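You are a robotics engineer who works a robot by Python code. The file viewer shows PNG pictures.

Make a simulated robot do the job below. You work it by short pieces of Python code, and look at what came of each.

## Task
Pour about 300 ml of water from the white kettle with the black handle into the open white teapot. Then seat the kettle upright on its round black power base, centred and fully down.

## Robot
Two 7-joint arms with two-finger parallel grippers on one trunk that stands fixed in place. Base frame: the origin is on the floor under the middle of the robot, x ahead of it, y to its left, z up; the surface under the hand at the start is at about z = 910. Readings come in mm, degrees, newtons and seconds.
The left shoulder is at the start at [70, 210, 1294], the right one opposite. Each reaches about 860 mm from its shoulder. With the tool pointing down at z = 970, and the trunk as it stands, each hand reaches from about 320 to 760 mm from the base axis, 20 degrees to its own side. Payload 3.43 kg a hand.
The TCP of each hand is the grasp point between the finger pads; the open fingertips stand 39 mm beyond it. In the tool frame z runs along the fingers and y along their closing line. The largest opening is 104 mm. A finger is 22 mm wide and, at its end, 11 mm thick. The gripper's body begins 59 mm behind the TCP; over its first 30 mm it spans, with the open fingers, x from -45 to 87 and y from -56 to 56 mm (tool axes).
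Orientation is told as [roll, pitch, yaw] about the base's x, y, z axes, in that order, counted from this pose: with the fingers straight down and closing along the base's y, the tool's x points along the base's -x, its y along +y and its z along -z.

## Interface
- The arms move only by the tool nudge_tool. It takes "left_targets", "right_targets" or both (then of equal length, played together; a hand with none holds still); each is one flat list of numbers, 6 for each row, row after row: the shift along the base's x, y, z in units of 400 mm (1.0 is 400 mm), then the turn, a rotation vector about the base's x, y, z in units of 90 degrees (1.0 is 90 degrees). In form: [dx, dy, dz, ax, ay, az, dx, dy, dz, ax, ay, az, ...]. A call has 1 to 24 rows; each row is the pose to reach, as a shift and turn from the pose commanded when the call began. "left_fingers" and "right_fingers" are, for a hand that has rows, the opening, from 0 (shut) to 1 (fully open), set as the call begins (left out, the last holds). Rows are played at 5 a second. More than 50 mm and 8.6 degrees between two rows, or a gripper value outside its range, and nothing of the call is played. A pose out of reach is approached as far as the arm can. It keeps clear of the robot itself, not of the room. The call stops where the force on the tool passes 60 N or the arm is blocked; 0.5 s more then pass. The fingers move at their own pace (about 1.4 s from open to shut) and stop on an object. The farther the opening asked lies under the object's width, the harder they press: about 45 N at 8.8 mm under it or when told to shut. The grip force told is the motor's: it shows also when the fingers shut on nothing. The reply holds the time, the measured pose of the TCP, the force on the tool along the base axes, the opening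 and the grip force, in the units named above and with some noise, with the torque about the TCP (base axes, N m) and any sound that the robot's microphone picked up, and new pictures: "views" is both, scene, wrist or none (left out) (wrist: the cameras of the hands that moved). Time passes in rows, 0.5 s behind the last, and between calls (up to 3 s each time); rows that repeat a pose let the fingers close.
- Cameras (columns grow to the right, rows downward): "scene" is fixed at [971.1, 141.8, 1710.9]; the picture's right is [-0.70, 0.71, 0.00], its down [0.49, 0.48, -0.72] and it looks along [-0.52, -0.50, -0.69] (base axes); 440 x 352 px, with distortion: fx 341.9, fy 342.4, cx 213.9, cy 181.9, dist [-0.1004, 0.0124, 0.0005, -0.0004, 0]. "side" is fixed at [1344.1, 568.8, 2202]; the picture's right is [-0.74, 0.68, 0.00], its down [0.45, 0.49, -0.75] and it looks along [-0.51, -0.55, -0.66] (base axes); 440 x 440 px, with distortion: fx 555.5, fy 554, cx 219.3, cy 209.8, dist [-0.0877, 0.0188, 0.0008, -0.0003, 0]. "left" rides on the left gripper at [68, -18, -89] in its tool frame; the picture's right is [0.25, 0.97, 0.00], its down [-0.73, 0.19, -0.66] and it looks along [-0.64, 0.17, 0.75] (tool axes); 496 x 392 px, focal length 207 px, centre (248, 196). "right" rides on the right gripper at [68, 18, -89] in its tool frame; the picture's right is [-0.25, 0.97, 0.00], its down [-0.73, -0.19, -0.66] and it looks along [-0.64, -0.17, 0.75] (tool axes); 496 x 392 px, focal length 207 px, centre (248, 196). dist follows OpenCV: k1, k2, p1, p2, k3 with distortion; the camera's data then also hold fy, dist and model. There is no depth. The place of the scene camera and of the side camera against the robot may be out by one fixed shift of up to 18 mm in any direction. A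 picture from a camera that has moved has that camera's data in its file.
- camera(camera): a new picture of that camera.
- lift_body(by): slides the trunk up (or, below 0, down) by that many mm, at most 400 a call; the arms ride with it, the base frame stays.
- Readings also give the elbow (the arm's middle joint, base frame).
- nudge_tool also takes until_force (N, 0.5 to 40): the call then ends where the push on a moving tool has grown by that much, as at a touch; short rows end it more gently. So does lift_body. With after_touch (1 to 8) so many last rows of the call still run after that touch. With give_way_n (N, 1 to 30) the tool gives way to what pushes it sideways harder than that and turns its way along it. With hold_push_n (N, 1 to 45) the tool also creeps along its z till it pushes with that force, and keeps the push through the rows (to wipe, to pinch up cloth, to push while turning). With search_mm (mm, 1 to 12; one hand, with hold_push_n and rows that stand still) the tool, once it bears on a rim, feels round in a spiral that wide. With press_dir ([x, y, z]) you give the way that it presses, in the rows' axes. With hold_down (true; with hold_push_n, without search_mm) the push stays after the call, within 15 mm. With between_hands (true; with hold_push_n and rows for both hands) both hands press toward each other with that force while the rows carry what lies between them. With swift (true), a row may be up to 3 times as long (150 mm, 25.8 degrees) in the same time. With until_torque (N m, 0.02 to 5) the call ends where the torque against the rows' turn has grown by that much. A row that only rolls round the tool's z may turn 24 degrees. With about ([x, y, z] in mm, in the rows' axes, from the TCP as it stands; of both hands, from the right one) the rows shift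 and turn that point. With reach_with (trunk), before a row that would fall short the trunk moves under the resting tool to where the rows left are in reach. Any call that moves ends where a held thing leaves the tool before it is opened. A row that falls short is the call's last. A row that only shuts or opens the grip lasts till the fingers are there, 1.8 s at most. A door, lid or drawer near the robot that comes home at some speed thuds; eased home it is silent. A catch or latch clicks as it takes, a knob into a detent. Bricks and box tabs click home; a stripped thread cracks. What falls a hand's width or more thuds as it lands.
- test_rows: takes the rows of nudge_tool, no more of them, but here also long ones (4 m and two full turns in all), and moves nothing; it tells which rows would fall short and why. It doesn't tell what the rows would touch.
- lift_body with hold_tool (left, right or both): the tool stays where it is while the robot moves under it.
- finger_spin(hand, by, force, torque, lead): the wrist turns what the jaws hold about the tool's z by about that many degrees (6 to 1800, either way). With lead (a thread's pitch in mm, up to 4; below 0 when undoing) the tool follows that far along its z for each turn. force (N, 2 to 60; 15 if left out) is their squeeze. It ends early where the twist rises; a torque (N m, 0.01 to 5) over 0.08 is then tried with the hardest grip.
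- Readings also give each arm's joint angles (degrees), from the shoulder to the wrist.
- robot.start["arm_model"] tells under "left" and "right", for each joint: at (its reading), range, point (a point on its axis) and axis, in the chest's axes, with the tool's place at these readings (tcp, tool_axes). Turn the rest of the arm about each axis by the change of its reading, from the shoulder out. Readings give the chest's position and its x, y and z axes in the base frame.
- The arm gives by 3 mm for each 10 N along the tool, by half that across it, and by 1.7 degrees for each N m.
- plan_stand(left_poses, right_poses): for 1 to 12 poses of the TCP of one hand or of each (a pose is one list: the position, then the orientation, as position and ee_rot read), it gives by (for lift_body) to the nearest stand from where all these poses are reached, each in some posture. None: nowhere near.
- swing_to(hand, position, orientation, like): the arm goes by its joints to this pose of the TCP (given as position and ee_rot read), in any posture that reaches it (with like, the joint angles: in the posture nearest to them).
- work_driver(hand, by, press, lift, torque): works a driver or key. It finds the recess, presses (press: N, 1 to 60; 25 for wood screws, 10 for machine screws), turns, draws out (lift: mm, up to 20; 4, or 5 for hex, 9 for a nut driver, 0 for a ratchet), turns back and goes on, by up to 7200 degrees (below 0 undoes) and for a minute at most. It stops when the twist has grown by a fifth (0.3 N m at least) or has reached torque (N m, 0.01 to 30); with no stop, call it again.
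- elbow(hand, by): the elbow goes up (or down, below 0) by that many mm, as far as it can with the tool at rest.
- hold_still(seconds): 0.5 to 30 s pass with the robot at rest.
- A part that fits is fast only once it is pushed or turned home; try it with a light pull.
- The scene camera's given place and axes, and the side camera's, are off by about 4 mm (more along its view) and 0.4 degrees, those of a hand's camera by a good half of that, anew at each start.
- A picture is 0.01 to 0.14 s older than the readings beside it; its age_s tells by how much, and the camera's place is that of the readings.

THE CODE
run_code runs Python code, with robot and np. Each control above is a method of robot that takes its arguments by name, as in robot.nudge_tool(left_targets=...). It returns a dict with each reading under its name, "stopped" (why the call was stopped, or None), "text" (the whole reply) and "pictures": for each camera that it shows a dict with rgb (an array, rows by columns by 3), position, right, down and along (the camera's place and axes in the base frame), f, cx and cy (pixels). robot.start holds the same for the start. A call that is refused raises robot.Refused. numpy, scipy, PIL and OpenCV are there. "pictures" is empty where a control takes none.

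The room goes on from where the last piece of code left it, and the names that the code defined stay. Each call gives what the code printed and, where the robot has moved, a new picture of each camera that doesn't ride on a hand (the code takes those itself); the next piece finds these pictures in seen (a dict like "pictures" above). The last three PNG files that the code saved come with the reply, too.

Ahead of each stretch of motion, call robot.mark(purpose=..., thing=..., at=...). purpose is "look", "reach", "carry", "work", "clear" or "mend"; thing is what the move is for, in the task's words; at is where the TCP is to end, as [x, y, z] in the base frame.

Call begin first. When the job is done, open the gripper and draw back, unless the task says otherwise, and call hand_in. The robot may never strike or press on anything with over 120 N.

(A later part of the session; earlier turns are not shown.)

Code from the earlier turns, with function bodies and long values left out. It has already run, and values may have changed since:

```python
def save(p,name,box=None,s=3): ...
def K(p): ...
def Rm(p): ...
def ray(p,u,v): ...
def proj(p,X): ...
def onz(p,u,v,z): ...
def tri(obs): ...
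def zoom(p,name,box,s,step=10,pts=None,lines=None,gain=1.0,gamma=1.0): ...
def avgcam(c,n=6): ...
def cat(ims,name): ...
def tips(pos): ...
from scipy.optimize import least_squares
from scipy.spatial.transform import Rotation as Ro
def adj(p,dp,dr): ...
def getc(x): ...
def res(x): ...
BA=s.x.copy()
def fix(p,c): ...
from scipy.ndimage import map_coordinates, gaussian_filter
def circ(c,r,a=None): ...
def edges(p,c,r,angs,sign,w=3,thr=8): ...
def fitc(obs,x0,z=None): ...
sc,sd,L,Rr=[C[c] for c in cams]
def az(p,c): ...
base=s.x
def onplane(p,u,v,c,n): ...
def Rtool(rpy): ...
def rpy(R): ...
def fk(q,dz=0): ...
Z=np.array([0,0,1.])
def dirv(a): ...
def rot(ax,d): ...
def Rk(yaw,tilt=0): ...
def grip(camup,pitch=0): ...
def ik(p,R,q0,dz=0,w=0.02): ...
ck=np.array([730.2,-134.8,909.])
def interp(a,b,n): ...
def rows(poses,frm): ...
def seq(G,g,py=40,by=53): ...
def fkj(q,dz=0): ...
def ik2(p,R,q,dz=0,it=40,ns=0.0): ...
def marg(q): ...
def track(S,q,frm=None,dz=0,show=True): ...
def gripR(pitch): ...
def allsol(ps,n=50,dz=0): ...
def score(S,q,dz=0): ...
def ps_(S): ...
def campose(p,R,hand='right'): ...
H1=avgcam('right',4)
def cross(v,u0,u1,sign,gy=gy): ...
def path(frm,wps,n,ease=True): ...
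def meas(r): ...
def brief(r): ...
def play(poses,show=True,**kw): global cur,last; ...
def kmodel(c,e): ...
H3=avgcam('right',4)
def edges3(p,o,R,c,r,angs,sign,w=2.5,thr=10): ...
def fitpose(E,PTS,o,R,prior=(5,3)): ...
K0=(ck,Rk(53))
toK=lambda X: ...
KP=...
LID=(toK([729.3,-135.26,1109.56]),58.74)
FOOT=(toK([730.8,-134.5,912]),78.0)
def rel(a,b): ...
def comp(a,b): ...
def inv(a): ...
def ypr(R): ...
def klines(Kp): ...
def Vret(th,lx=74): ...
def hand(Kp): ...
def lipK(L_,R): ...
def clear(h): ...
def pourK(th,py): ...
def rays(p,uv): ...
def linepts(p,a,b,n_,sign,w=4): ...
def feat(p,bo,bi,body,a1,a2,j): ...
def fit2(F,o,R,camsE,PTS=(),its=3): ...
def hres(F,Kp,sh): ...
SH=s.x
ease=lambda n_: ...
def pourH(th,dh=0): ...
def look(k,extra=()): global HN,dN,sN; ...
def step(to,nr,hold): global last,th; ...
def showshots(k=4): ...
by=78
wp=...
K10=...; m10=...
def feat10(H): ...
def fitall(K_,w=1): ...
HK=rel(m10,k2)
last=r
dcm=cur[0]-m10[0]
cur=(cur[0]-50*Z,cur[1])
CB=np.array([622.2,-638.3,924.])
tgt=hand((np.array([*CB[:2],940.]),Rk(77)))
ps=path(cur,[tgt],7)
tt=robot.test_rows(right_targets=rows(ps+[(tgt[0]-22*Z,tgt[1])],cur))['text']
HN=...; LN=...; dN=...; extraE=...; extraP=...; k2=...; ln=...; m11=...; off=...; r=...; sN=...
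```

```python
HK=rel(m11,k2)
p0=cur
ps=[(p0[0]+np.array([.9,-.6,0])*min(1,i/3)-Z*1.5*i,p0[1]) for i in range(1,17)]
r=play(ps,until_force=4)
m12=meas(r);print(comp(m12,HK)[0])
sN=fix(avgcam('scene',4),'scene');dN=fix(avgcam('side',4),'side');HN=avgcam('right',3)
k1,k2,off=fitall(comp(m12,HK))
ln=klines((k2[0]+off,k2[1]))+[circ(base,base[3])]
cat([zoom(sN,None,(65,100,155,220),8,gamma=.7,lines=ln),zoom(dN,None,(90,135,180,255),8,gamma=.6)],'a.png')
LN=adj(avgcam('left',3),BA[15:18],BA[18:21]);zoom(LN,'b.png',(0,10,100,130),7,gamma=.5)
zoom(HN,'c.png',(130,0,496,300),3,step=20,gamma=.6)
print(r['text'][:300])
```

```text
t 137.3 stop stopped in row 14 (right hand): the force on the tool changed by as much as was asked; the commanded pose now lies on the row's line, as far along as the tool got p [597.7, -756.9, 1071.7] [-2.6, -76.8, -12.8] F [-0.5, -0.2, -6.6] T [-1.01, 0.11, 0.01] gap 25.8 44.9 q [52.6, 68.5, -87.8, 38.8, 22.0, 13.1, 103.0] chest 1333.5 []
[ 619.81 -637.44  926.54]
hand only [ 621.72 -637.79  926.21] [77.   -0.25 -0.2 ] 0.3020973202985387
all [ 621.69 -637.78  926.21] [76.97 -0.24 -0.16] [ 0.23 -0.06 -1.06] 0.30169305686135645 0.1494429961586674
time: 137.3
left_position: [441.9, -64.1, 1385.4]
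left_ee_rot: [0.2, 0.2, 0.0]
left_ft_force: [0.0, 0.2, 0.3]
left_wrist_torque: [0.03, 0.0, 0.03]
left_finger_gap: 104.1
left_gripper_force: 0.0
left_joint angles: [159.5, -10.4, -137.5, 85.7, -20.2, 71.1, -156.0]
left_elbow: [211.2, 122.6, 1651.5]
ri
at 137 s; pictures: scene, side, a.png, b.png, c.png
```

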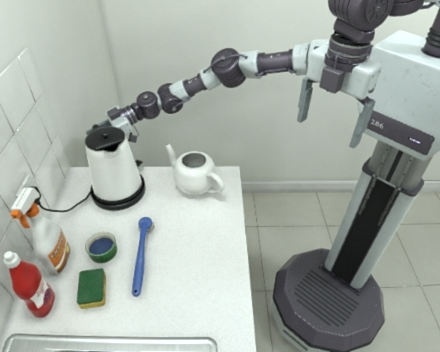

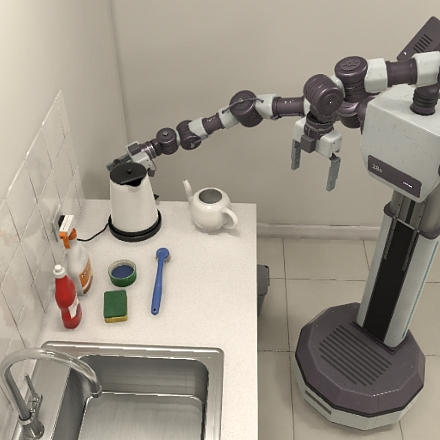

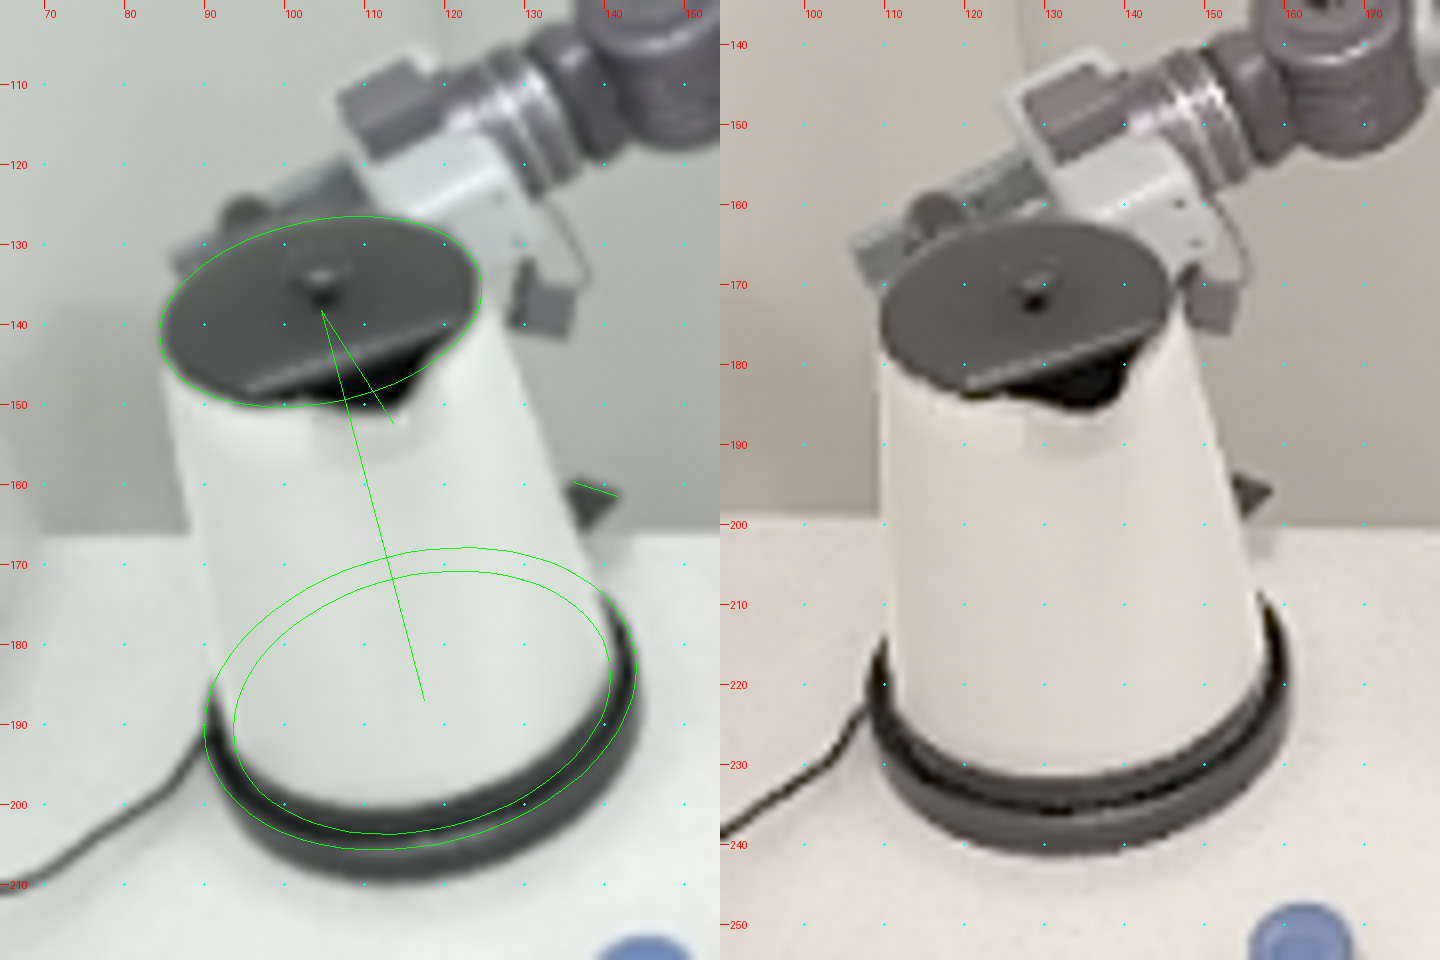

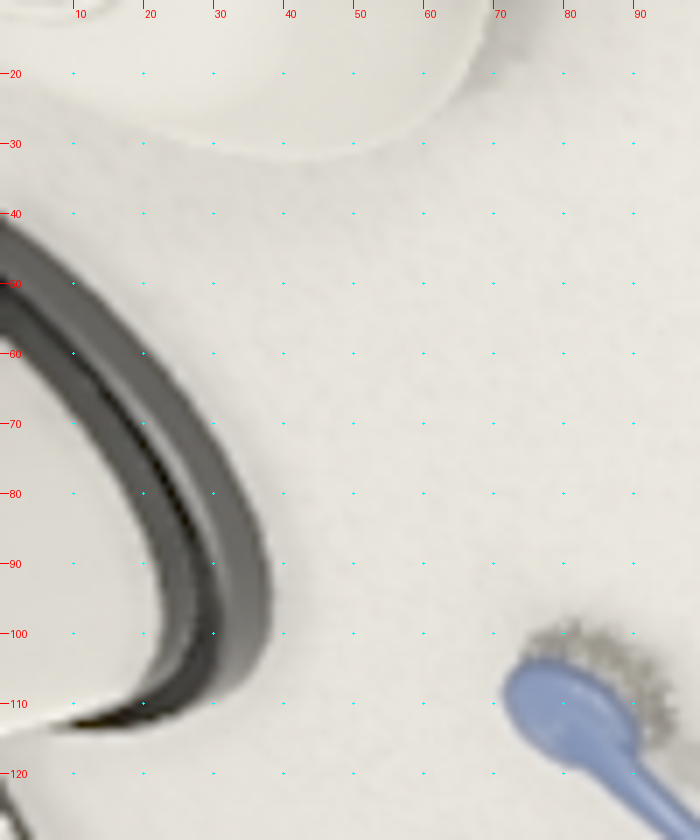

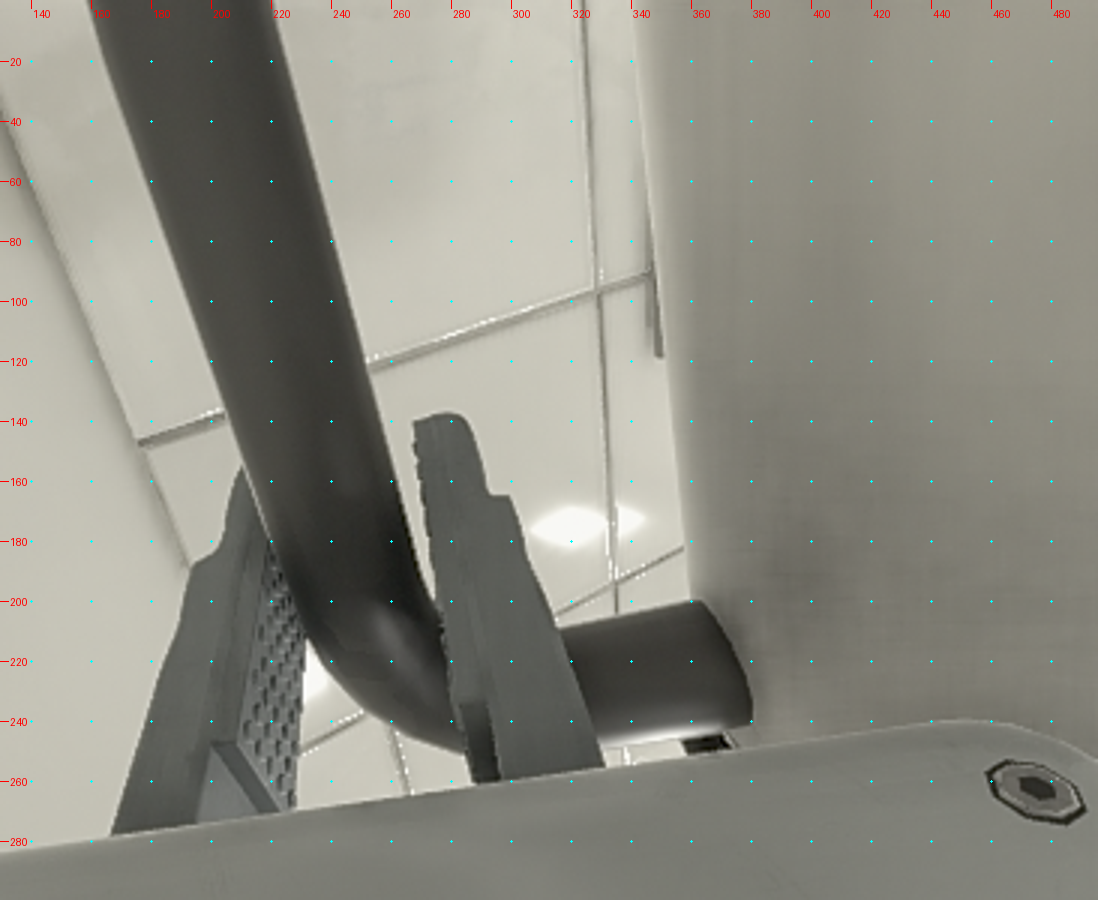

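```python
for p,uv in ((sc,(120,171.8)),(sd,(135,205.3))):
    print([(z,round(float(np.hypot(*(onz(p,*uv,z)[:2]-base[:2]))),1)) for z in (919,922,925,928)])
robot.mark(purpose='clear',thing='white kettle with the black handle',at=[470,-735,1150])
r=play([(cur[0]-Z*d,cur[1]) for d in (1,2,2)],right_fingers=0.47)
sN=fix(avgcam('scene',4),'scene');dN=fix(avgcam('side',4),'side');HN=avgcam('right',3)
kprev=k2
k1,k2,off=fitall(k2)
ln=klines((np.array([*base[:2],925.]),Rk(77)))+[circ(base,base[3])]
cat([zoom(sN,None,(65,100,155,220),8,gamma=.7,lines=ln),zoom(dN,None,(90,135,180,255),8,gamma=.6,lines=ln)],'a.png')
zoom(HN,'c.png',(130,0,496,300),3,step=20,gamma=.6)
```

```text
[(919, 81.6), (922, 78.2), (925, 74.8), (928, 71.4)]
[(919, 81.3), (922, 77.8), (925, 74.4), (928, 70.9)]
t 139.9 stop None p [598.0, -755.7, 1068.6] [-3.9, -76.9, -11.3] F [-0.7, 0.2, 0.2] T [-0.02, 0.02, -0.01] gap 48.7 0.1 q [51.8, 67.3, -87.1, 36.7, 22.4, 13.9, 103.0] chest 1335.2 []
hand only [ 621.95 -637.82  922.28] [76.25 -0.39 -0.3 ] 0.8859327901745124
all [ 621.73 -637.85  922.34] [76.24 -0.34 -0.16] [ 0.47 -0.02 -0.41] 0.8834694947789848 0.1735348215114919
at 140 s; pictures: scene, side, a.png, c.png
```

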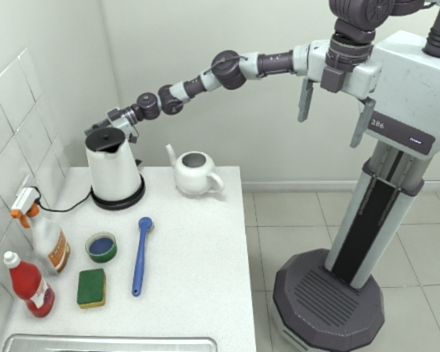

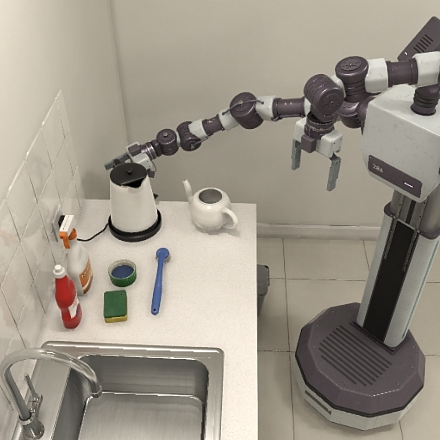

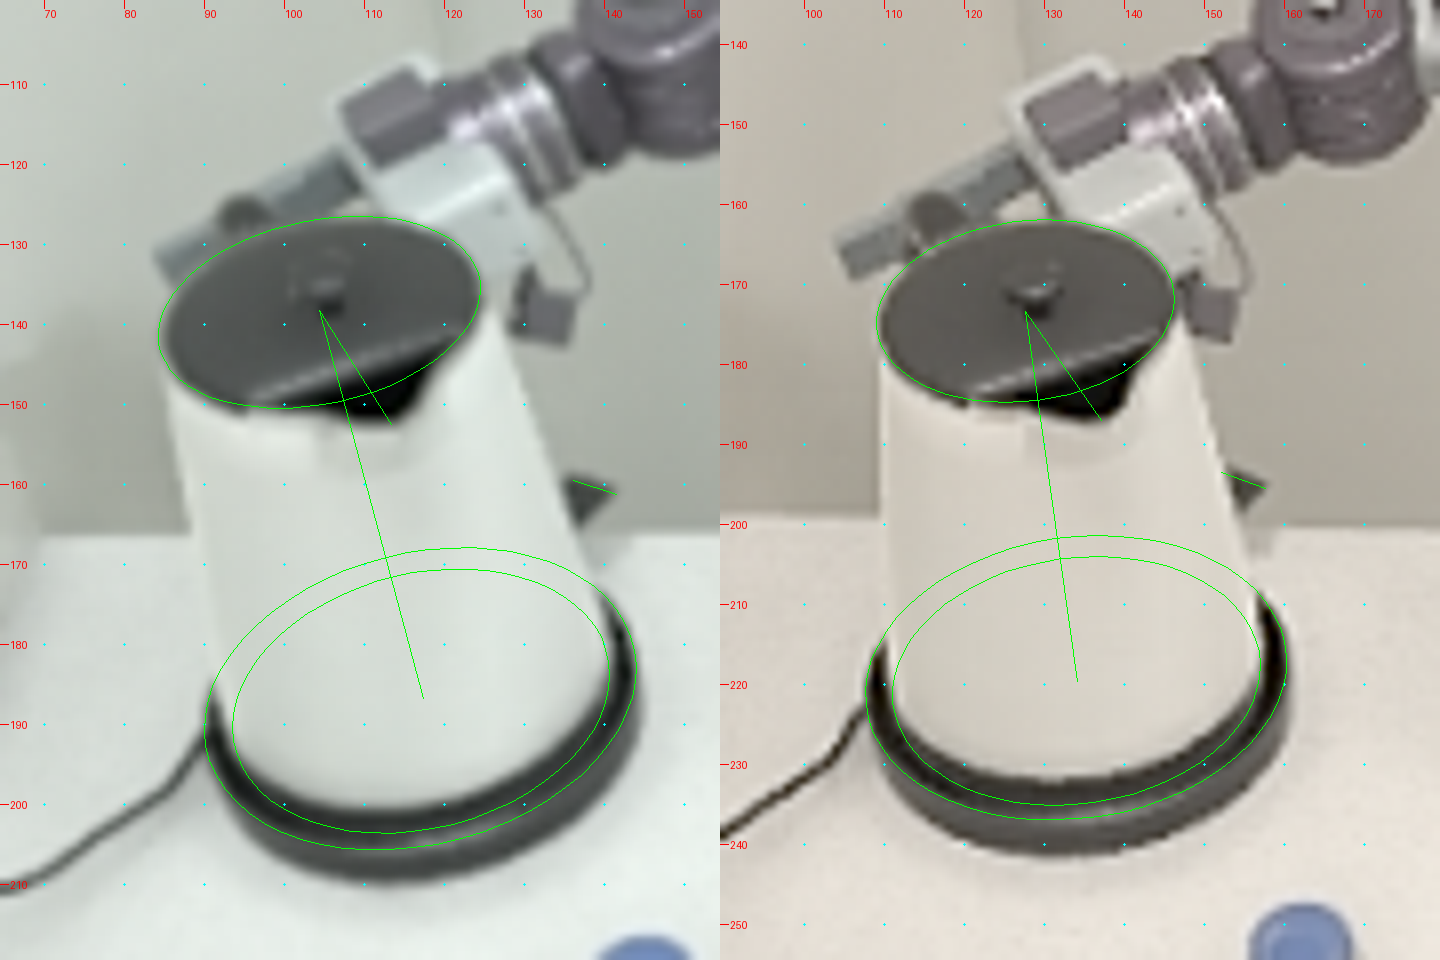

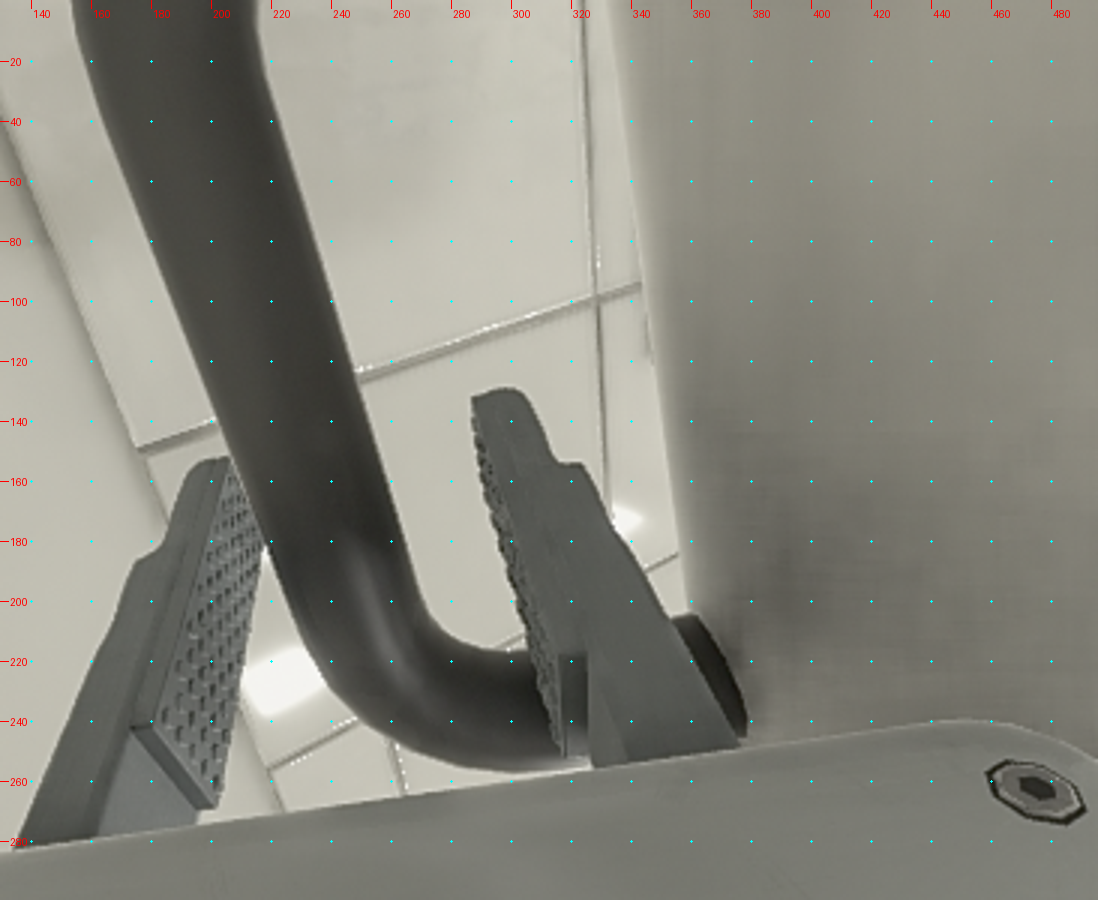

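```python
HN=avgcam('right',8);sN=fix(avgcam('scene',10),'scene');dN=fix(avgcam('side',10),'side');LN=adj(avgcam('left',8),BA[15:18],BA[18:21])
def featO(p):
    return dict(p=p,bar=np.r_[linepts(p,(168.5,50),(203,135),10,-1),linepts(p,(225,50),(263,175),10,1)],body=np.r_[linepts(p,(333.5,5),(342,80),6,0,2),linepts(p,(348.5,128),(354.5,175),6,0,2)],arm=np.r_[linepts(p,(300,216),(304,215.7),2,0,3),linepts(p,(355,205.3),(359,204.7),2,0,2),linepts(p,(303,256.7),(314,256),4,0,2)],j=linepts(p,(378.3,239),(378.5,242),2,1,3))
FO=featO(HN)
k,_,a_,b_=fit2(FO,*k2,[]);print('hand only',k[0],ypr(k[1]),a_);print(hres(FO,k,SH))
CE=[(p,LID,np.r_[60:100:8.,215:305:8]) for p in (sN,dN)]
k2,off,a_,b_=fit2(FO,*k,CE);print('all',k2[0],ypr(k2[1]),off,a_,b_)
zoom(LN,'b.png',(0,10,100,130),7,gamma=.5)
cat([zoom(H1,None,(0,40,70,115),10,gamma=.5,step=5),zoom(L,None,(0,50,40,125),10,gamma=.5,step=5)],'a.png')
cat([zoom(sN,None,(85,165,150,215),11,gamma=.5),zoom(dN,None,(102,198,167,248),11,gamma=.5)],'c.png')
```

```text
hand only [ 619.11 -640.63  924.71] [76.59  1.1   0.44] 0.4296489627836371
[-0.19 -0.17 -0.12 -0.09 -0.07 -0.01  0.01  0.02  0.09  0.11 -0.45 -0.38 -0.27 -0.18 -0.1  -0.04  0.09  0.14  0.41  0.5  -0.01  0.03  1.7   1.82
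  0.18  0.15  0.24  0.35  0.04  0.01 -0.02 -0.06 -0.08 -0.38  0.06  0.04 -0.07 -0.03  0.03 -0.06 -0.37 -0.37]
all [ 619.06 -640.64  924.72] [76.55  1.12  0.49] [ 0.26  0.18 -1.04] 0.4267639301761541 0.14352576284235463
at 140 s; pictures: b.png, a.png, c.png
```

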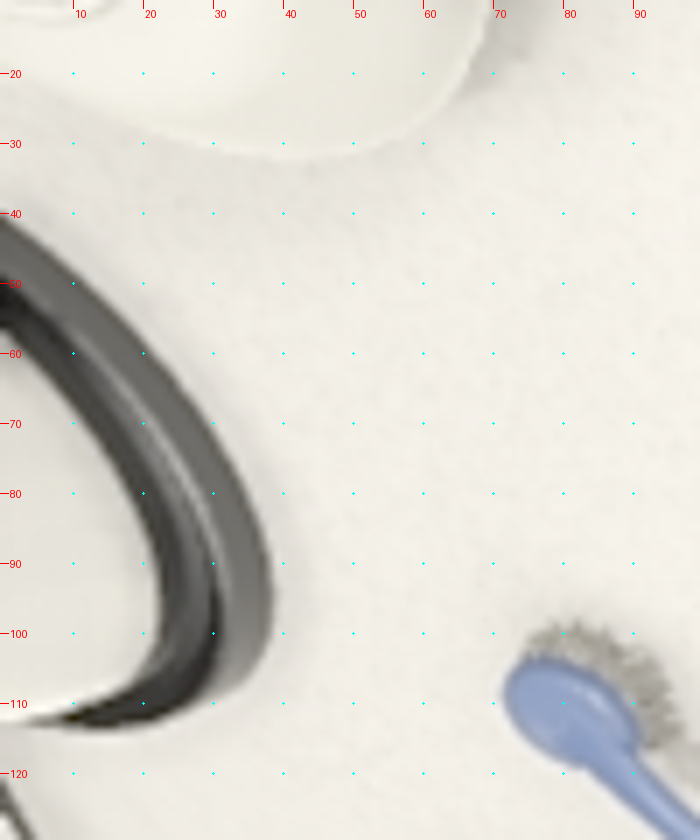

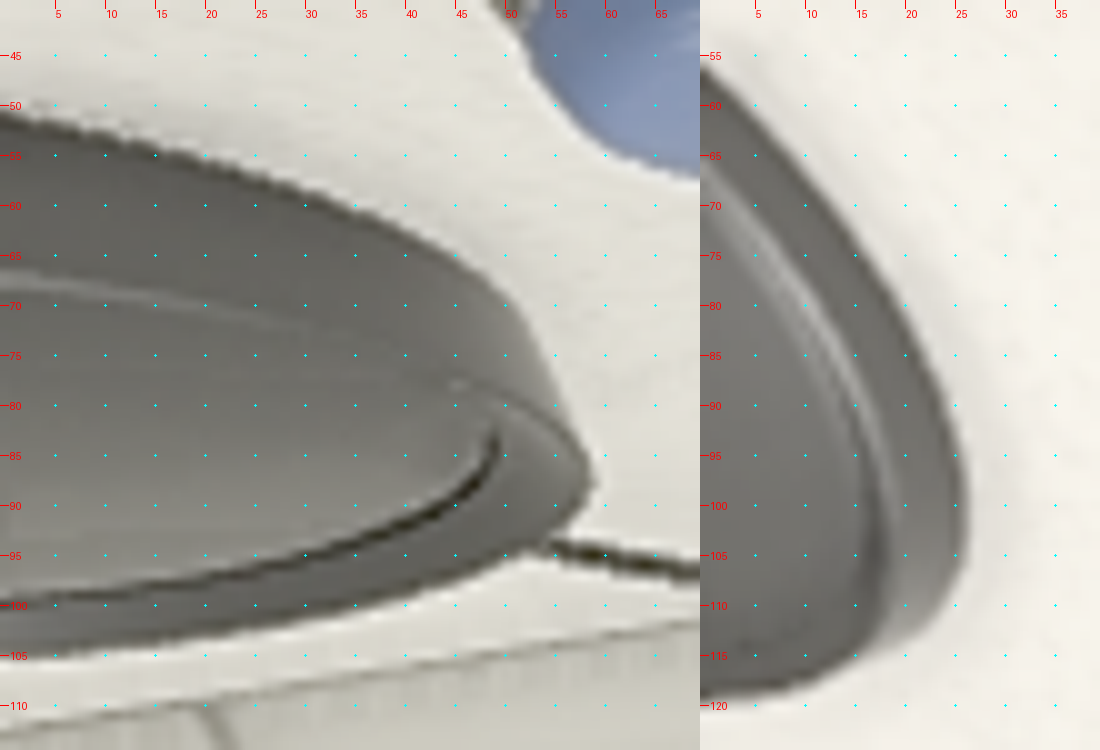

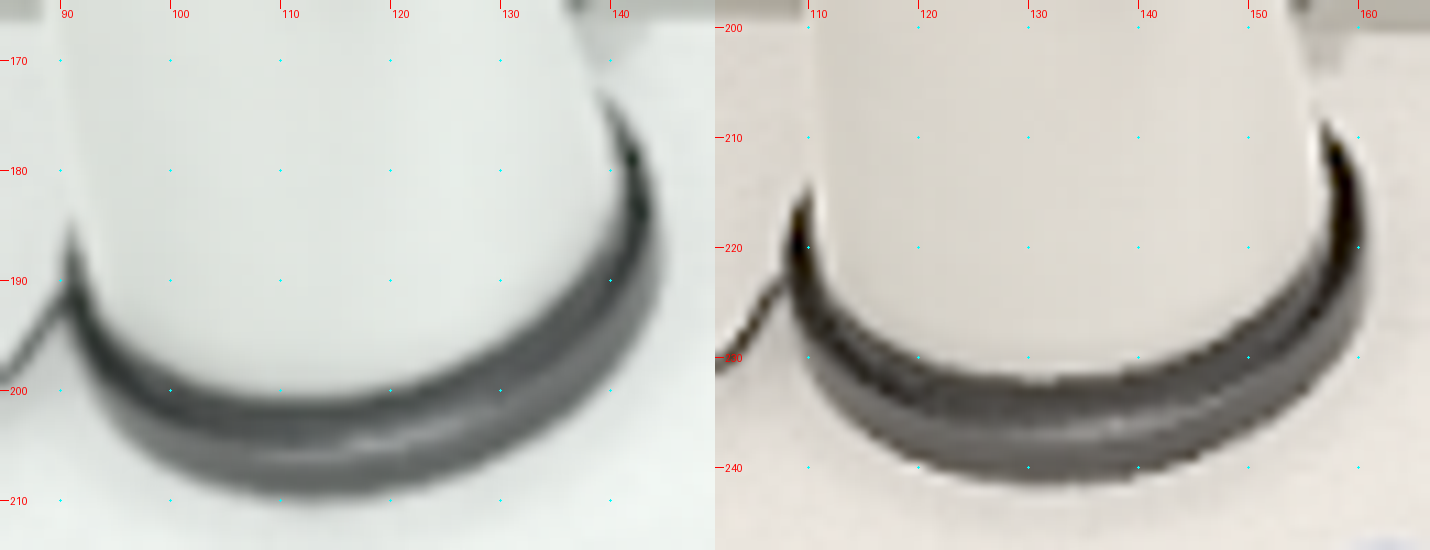

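```python
# dish from the low hand view and the fixed views
fl_=[(H1,np.array([(1,99.5),(10,98.7),(20,97.2),(30,94.8),(40,91.3),(45,88.6),(48,86),(49,83.5)]))]
rim_=[(H1,np.array([(1,105.2),(10,104.5),(20,103.2),(30,101.3),(40,98.5),(50,95),(56,91.2),(58.7,87.5),(55,82),(50,79.2),(20,70.3),(10,68.5),(1,67)]))]
for nm,o_ in (('floor',fl_),('rim',rim_)):
    for z in (918,921,924,927,930,933):
        print(nm,z,np.array([np.hypot(*(onz(H1,u,v,z)[:2]-base[:2])) for u,v in o_[0][1]]).round(1))
# base now against base at start, same edges
def basefit(ps_):
    c0=np.array([*base[:2],908.2]);obs=[(p,edges(p,c0,89.2,an,1,w=2)) for p,an in ps_]
    f=lambda x:np.array([np.hypot(*(onz(p,u,v,908.2)[:2]-x))-89.2 for p,E in obs for u,v in E])
    return least_squares(f,base[:2],loss='soft_l1').x
an=np.arange(0,135,5.)
print('base start',basefit([(sc,an)]),basefit([(sd,an)]),basefit([(L,np.arange(40,105,5.))]))
print('base now  ',basefit([(sN,an)]),basefit([(dN,an)]),basefit([(LN,np.arange(40,105,5.))]))
# white/black line of the foot
obs=[(p,edges(p,[*ck[:2],921],79,az(p,ck)+np.arange(-45,46,5.),-1,w=2)) for p in (sc,sd,L)]
wb=fitc(obs,[*ck[:2],921,79]);print('line at start',wb)
obs=[(p,edges(p,[620,-639,wb[0][2]+15],wb[0][3],a_,-1,w=2.5)) for p,a_ in ((sN,np.arange(-5,135,5.)),(dN,np.arange(-10,130,5.)),(LN,np.arange(45,120,5.)))]
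print('line now',fitc(obs,[620,-639,936,79]))
for z in (13,15,17):print(z,fitc(obs,[620,-639,936,79],z=wb[0][2]+z))
# wall joint as a plumb line
pp=[];gI=np.asarray(HN['rgb']).mean(2)
for v in list(range(5,80,8))+list(range(110,160,8)):
    uu=np.arange(319,336,.05);val=map_coordinates(gaussian_filter(gI,(2,.5)),[np.full(len(uu),v),uu],order=3);sel=uu<333 if v<60 else uu<336;pp.append((uu[sel][val[sel].argmin()],v))
o,d=rays(HN,pp);print('plumb error deg',np.degrees(np.linalg.svd(d)[2][2][2]))
```

```text
floor 918 [94.8 94.6 93.  89.9 86.9 85.4 84.3 83. ]
floor 921 [84.3 84.4 83.5 81.5 80.5 80.6 81.  81.1]
floor 924 [73.8 74.3 74.2 73.6 74.9 76.7 78.8 80.2]
floor 927 [63.4 64.4 65.3 66.4 70.3 73.9 77.6 80.4]
floor 930 [53.1 54.8 56.9 60.2 66.8 72.4 77.5 81.7]
floor 933 [42.9 45.5 49.4 55.1 64.8 72.1 78.7 84. ]
rim 918 [130.9 130.8 128.7 124.8 118.6 113.5 107.3 101.8  90.4  84.   66.2  63.4  62.3]
rim 921 [119.6 119.6 117.9 114.6 109.5 105.8 101.5  97.8  89.2  84.3  71.5  69.8  69.3]
rim 924 [108.4 108.5 107.2 104.6 100.6  98.7  96.3  94.5  88.9  85.5  77.4  76.5  76.5]
rim 927 [97.1 97.5 96.6 94.8 92.2 92.2 92.  92.2 89.6 87.6 83.7 83.4 83.8]
rim 930 [85.8 86.5 86.2 85.4 84.3 86.5 88.6 90.9 91.1 90.6 90.3 90.5 91.3]
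rim 933 [74.6 75.6 76.  76.3 77.1 81.8 86.2 90.6 93.6 94.3 97.1 97.8 98.9]
base start [ 621.55 -639.24] [ 621.27 -637.97] [ 624.6  -639.46]
base now   [ 621.51 -639.15] [ 621.28 -637.94] [ 626.41 -637.75]
line at start (array([ 730.48, -134.7 ,  925.29,   78.35]), np.float64(0.31100107157038237))
line now (array([ 621.81, -636.51,  945.26,   79.32]), np.float64(0.8451436246523031))
13 (array([ 619.14, -642.24,  936.03,   78.78]), np.float64(1.4139276330538342))
15 (array([ 619.97, -640.46,  939.15,   78.84]), np.float64(1.1587605048144791))
17 (array([ 620.75, -638.76, -358.24,   78.98]), np.float64(0.9623344632610719))
plumb error deg 1.1134939733850104
at 140 s; pictures: none, as the robot has not moved
```

```python
def darkline(p,a,b,n_,w=3.5):
    gI=np.asarray(p['rgb']).astype(float).mean(2);a=np.array(a,float);b=np.array(b,float)
    t=(b-a)/np.linalg.norm(b-a);nn=np.array([t[1],-t[0]]);out=[]
    for s_ in np.linspace(0,1,n_):
        ss=np.arange(-w,w,.05);pp=a+(b-a)*s_+ss[:,None]*nn
        val=sum(map_coordinates(gI,[pp[:,1]+k*t[1],pp[:,0]+k*t[0]],order=3) for k in range(-2,3));out.append(pp[val.argmin()])
    return np.array(out)
def plumb(p,pp):
    o,d=rays(p,pp);nn=np.linalg.svd(d)[2][2];return np.degrees(nn[2])*np.sign(nn[1]),(d@nn).std()*207
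vN=darkline(HN,(323.7,4),(332,155),20);print('now',plumb(HN,vN),plumb(HN,vN[:11]),plumb(HN,vN[13:]))
eN=darkline(HN,(135,52),(189,182),20);print('tile edge',plumb(HN,eN))
def vline(p,uv,dist=200):
    o,d=ray(p,*uv);X=o+d*dist;return np.array([X-70*Z,X+200*Z])
zoom(HN,'a.png',(0,0,496,290),3,step=20,gamma=.8,lines=[vline(HN,(326,70)),vline(HN,(160,112))])
zoom(H3,'b.png',(0,0,496,290),3,step=20,gamma=1.2,lines=[vline(H3,(326,70))])
WB=(toK(wb[0][:3]),wb[0][3]);print(WB,LID)
def fixedfit(k,cs,lidang,wbang):
    for it in range(3):
        E=[]
        for p in cs:E+=edges3(p,*k,*LID,lidang,1,w=1.5)+edges3(p,*k,*WB,wbang,-1,w=1.5)
        k,x,sg=fitpose(E,[],*k,prior=(1.5,2))
    return k,sg
for cs in ([sc],[sd]):
    kk,sg=fixedfit(K0,cs,np.r_[52:120:4.,240:308:4],np.r_[-55:55:4.]);print('start',kk[0],ypr(kk[1]),sg)
for cs in ([sN],[dN]):
    kk,sg=fixedfit(k2,cs,np.r_[52:105:4.,225:308:4],np.r_[-70:40:4.]);print('now',kk[0],ypr(kk[1]),sg)
    kk,sg=fixedfit(k2,cs,np.r_[52:150:4.,200:308:4],np.r_[-70:40:4.]);print('now2',kk[0],ypr(kk[1]),sg)
```

```text
now (np.float64(0.02856793339214584), np.float64(0.172580911939041)) (np.float64(0.599195074512427), np.float64(0.08912964398917718)) (np.float64(0.2187993377580006), np.float64(0.06369530912676001))
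tile edge (np.float64(-1.2166009559136235), np.float64(0.6919881640987012))
(array([ 0.25, -0.16, 16.29]), np.float64(78.35216119977447)) (array([ -0.91,   0.44, 200.56]), 58.74)
start [ 730.14 -134.98  907.95] [53.17 -0.32 -0.1 ] 0.10861539326003694
start [ 730.64 -134.71  910.01] [52.89  0.35 -0.03] 0.175741638733168
now [ 619.01 -644.74  922.66] [76.37  2.06  0.18] 0.14745975196454478
now2 [ 618.54 -644.54  922.44] [76.55  1.95  0.29] 0.16399166584711547
now [ 617.47 -642.89  924.17] [76.62  1.96  0.93] 0.1574786683622613
now2 [ 617.16 -642.91  923.94] [76.74  1.94  0.99] 0.1779781504099899
at 140 s; pictures: a.png, b.png
```

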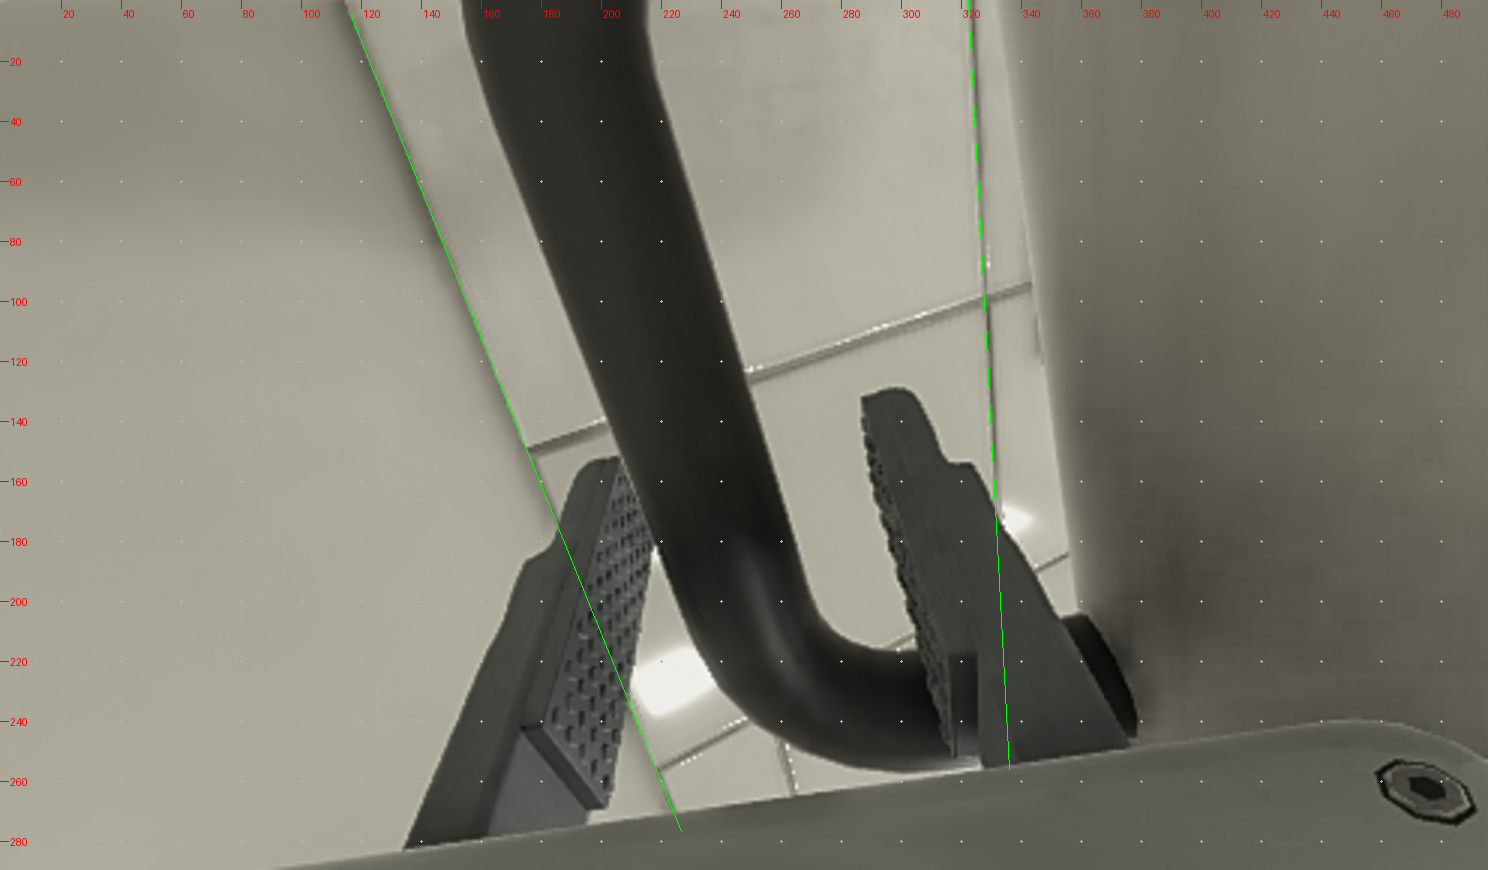

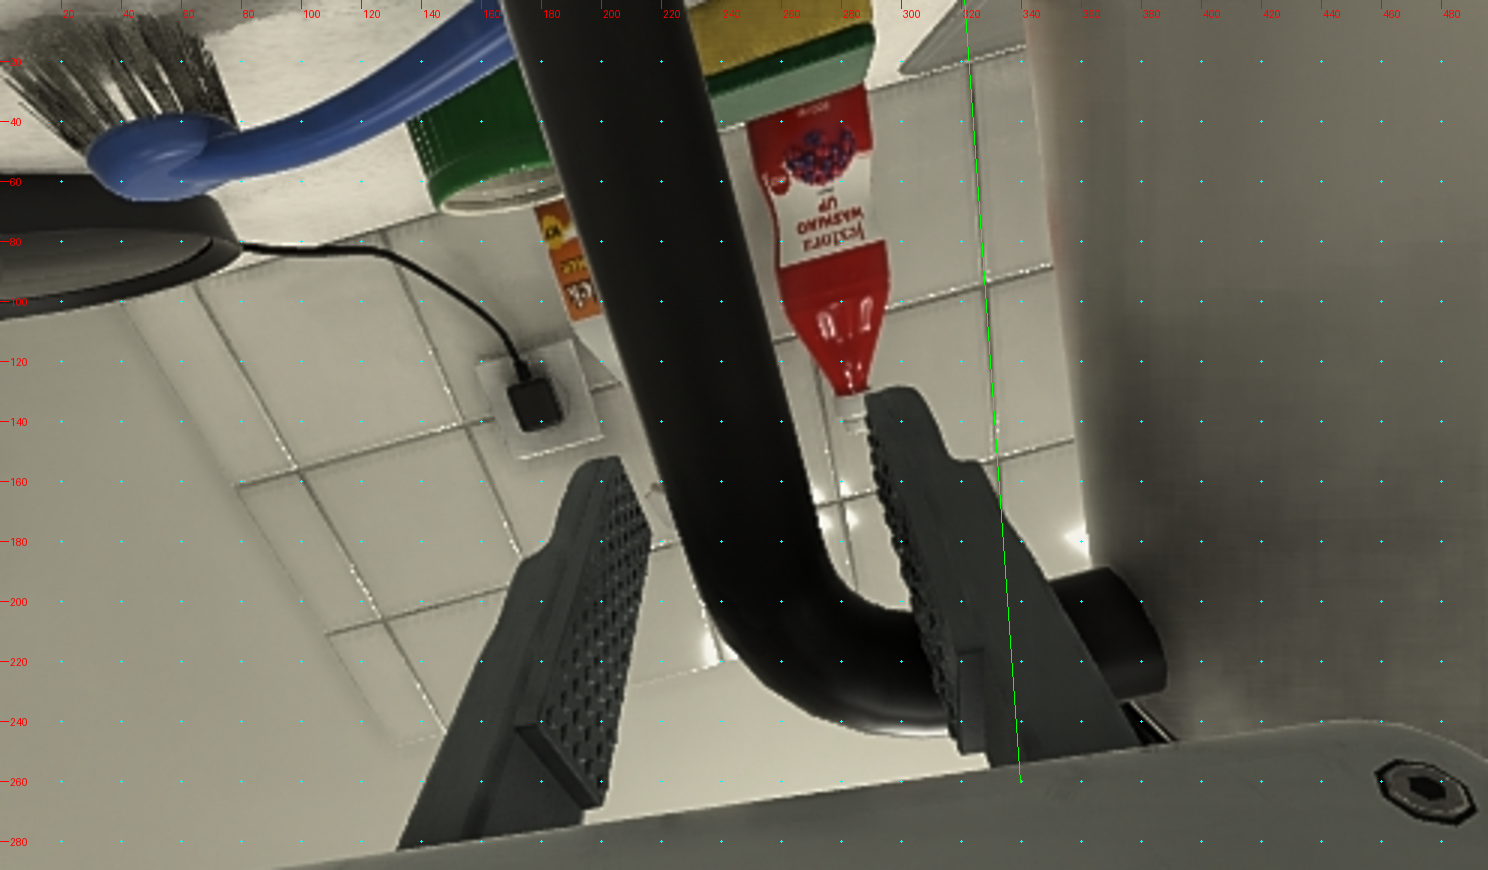

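```python
m13=meas(last);Klean=k2
bar=k2[0]+k2[1]@np.array([-121.6,0,142]);bt=m13[1].T@(bar-m13[0]);print('bar in tool',bt,'cmd-meas',cur[0]-m13[0])
robot.mark(purpose='mend',thing='seat the white kettle centred and fully down on its power base',at=[599,-753,1064])
e2=dirv(77)
c0=(cur[0]+cur[1][:,1]*float(np.clip(bt[1],-2,2)),cur[1])
r=play([c0]*4+[(c0[0]+(3*Z+2*e2)*t,c0[1]) for t in (.33,.66,1)],right_fingers=0.0)
m14=meas(r)
HN=avgcam('right',8);sN=fix(avgcam('scene',8),'scene');dN=fix(avgcam('side',8),'side');LN=adj(avgcam('left',6),BA[15:18],BA[18:21])
zoom(HN,'c.png',(130,0,496,300),3,step=20,gamma=.6)
cat([zoom(sN,None,(85,165,150,215),11,gamma=.5),zoom(dN,None,(102,198,167,248),11,gamma=.5)],'a.png')
```

```text
bar in tool [ 0.72 -2.15 -4.98] cmd-meas [-0.3 -1.2  1.1]
t 141.8 stop None p [600.1, -758.1, 1069.4] [-9.7, -76.5, -5.4] F [-0.8, 0.0, -9.0] T [-0.91, 0.16, 0.06] gap 23.5 45.0 q [52.4, 68.0, -87.7, 38.0, 22.0, 12.9, 101.4] chest 1333.8 []
at 142 s; pictures: scene, side, c.png, a.png
```

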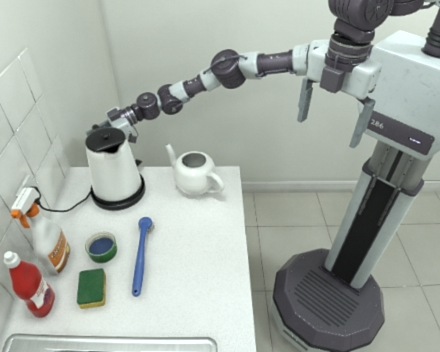

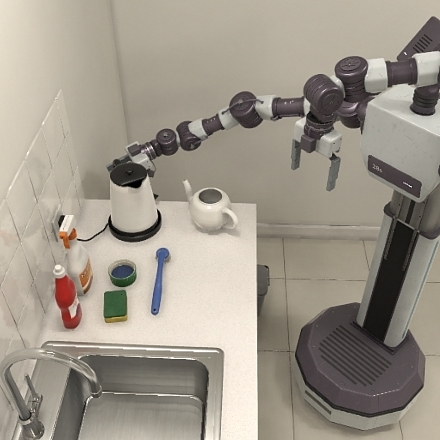

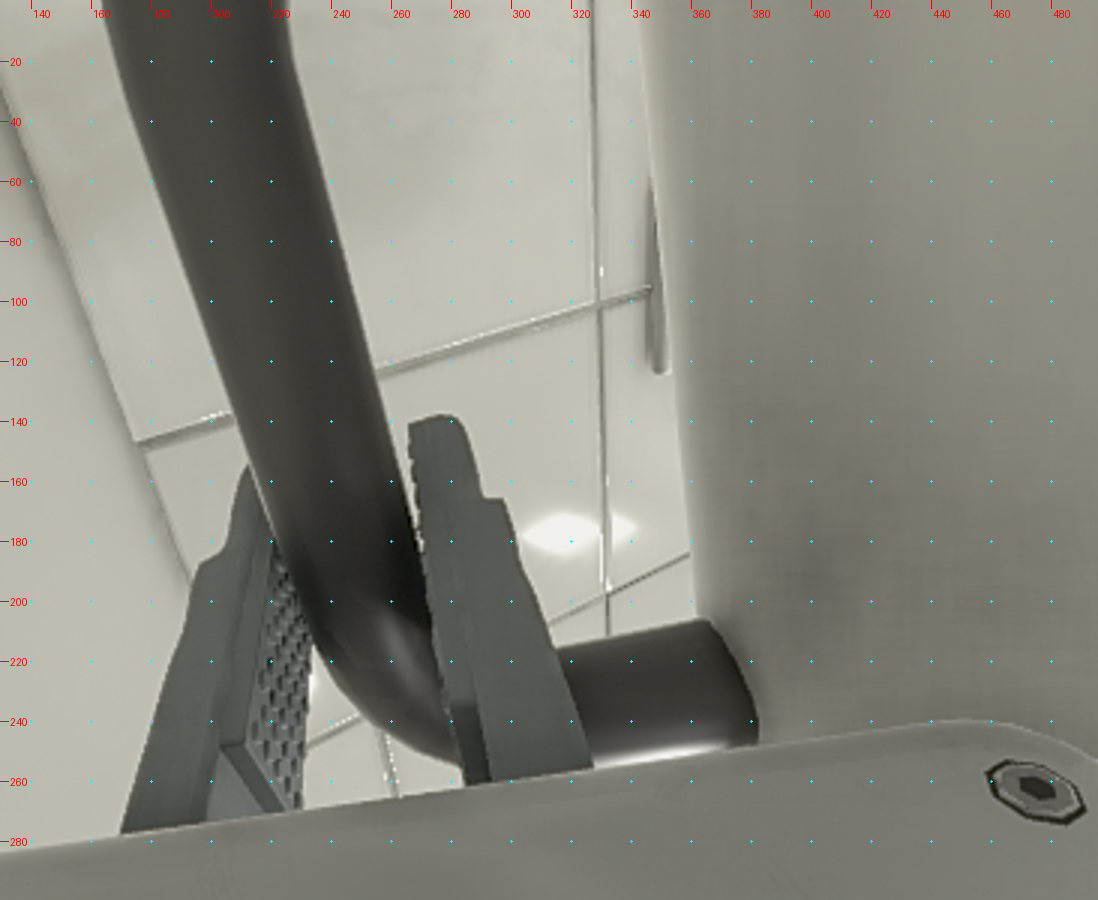

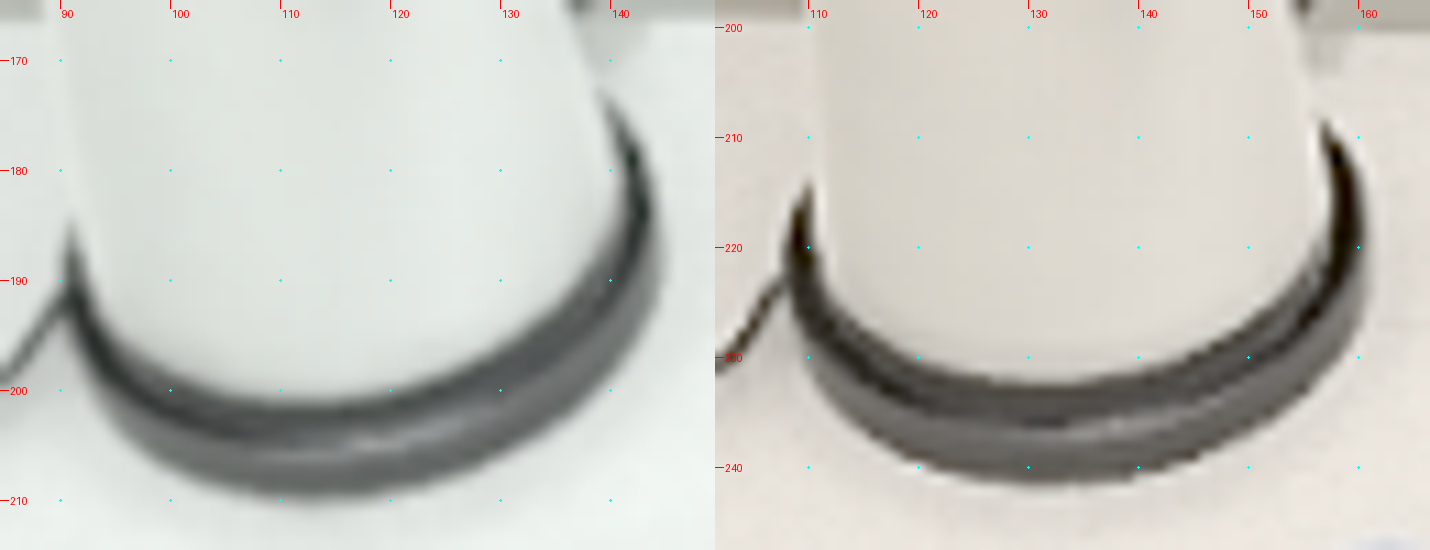

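```python
def featC(p):
    return dict(p=p,bar=np.r_[linepts(p,(177,50),(206,130),10,-1),linepts(p,(234.5,50),(257,130),10,1)],body=np.r_[linepts(p,(342.7,5),(346.5,45),6,0,2),linepts(p,(355,132),(358.7,175),6,0,2)],arm=np.r_[linepts(p,(322,214.5),(355,208),4,0,3),linepts(p,(368,249.2),(378,248),2,0,1.5)][:4],j=linepts(p,(382,237),(382.3,241),2,1,3))
def allfit(F,k):
    k,_,a_,b_=fit2(F,*k,[]);print('hand only',k[0],ypr(k[1]),a_)
    CE=[(p,LID,np.r_[60:100:8.,215:305:8]) for p in (sN,dN)]
    k2,off,a_,b_=fit2(F,*k,CE);print('all',k2[0],ypr(k2[1]),off,a_,b_)
    for cs in ([sN],[dN]):
        kk,sg=fixedfit(k2,cs,np.r_[52:105:4.,225:308:4],np.r_[-70:40:4.]);print('fixed',kk[0],ypr(kk[1]),sg)
    # foot line centre, height and tilt taken from the hand
    for p,a_ in ((sN,np.r_[-80:55:4.]),(dN,np.r_[-85:50:4.]),(LN,np.r_[-35:45:4.])):
        E=edges3(p,*k2,*WB,a_,-1,w=2)
        s=least_squares(lambda x:[(proj(p,k2[0]+[x[0],x[1],0]+k2[1]@X)[0]-u)@nn for p,X,u,nn in E],[0,0],loss='soft_l1',f_scale=.2);print(' foot',k2[0][:2]+s.x)
    print(' base',basefit([(sN,an)]),basefit([(dN,an)]),basefit([(LN,np.arange(40,105,5.))]))
    return k2
k2=allfit(featC(HN),k2);print('cmd-meas',cur[0]-m14[0],np.degrees(Ro.from_matrix(cur[1]@m14[1].T).as_rotvec()))
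```

```text
hand only [ 618.89 -639.94  923.57] [77.55  1.21  0.57] 0.20803245574680643
all [ 618.94 -639.95  923.53] [77.54  1.2   0.54] [ 0.12 -0.06 -0.51] 0.20777740478238751 0.15369992285076212
fixed [ 618.98 -643.56  922.28] [77.37  1.92  0.29] 0.14250654813561317
fixed [ 618.09 -642.48  923.23] [77.52  1.82  0.71] 0.15854874164842817
 foot [ 619.28 -641.23]
 foot [ 618.95 -641.36]
 foot [ 622.45 -639.73]
 base [ 621.52 -639.2 ] [ 621.28 -637.94] [ 625.49 -637.88]
cmd-meas [-2.48  1.22  3.32] [ 1.57 -0.55 -0.49]
at 142 s; pictures: none, as the robot has not moved
```

```python
HK=rel(m14,k2)
c0=cur
r=play([(c0[0]+np.array([2.8,3.6,0])*t,c0[1]) for t in (.33,.66,1)])
m15=meas(r)
def grab():
    global HN,sN,dN,LN
    HN=avgcam('right',8);sN=fix(avgcam('scene',8),'scene');dN=fix(avgcam('side',8),'side');LN=adj(avgcam('left',6),BA[15:18],BA[18:21])
grab()
k2=allfit(featC(HN),comp(m15,HK));print('cmd-meas',cur[0]-m15[0],np.degrees(Ro.from_matrix(cur[1]@m15[1].T).as_rotvec()))
```

```text
t 142.7 stop None p [603.6, -754.9, 1068.7] [-10.4, -76.5, -5.0] F [-0.3, -0.1, -9.8] T [-0.88, 0.2, 0.07] gap 23.5 44.7 q [52.8, 68.0, -87.8, 38.8, 21.7, 12.2, 100.9] chest 1333.9 []
hand only [ 623.27 -636.97  923.18] [77.61  1.35  0.52] 0.21373430008480657
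all [ 623.26 -636.98  923.18] [77.62  1.35  0.52] [-0.26 -0.21 -0.1 ] 0.2137816604128211 0.14262515623050193
fixed [ 622.02 -640.63  922.3 ] [78.11  1.84  0.47] 0.13322902454165997
fixed [ 620.72 -640.33  923.29] [78.24  2.36  0.98] 0.17681938123357105
 foot [ 622.65 -639.11]
 foot [ 621.89 -639.07]
 foot [ 626.36 -637.6 ]
 base [ 621.5  -639.18] [ 621.27 -637.92] [ 625.09 -637.73]
cmd-meas [-3.18  1.62  4.02] [ 1.73 -0.57 -0.21]
at 143 s; pictures: scene, side
```

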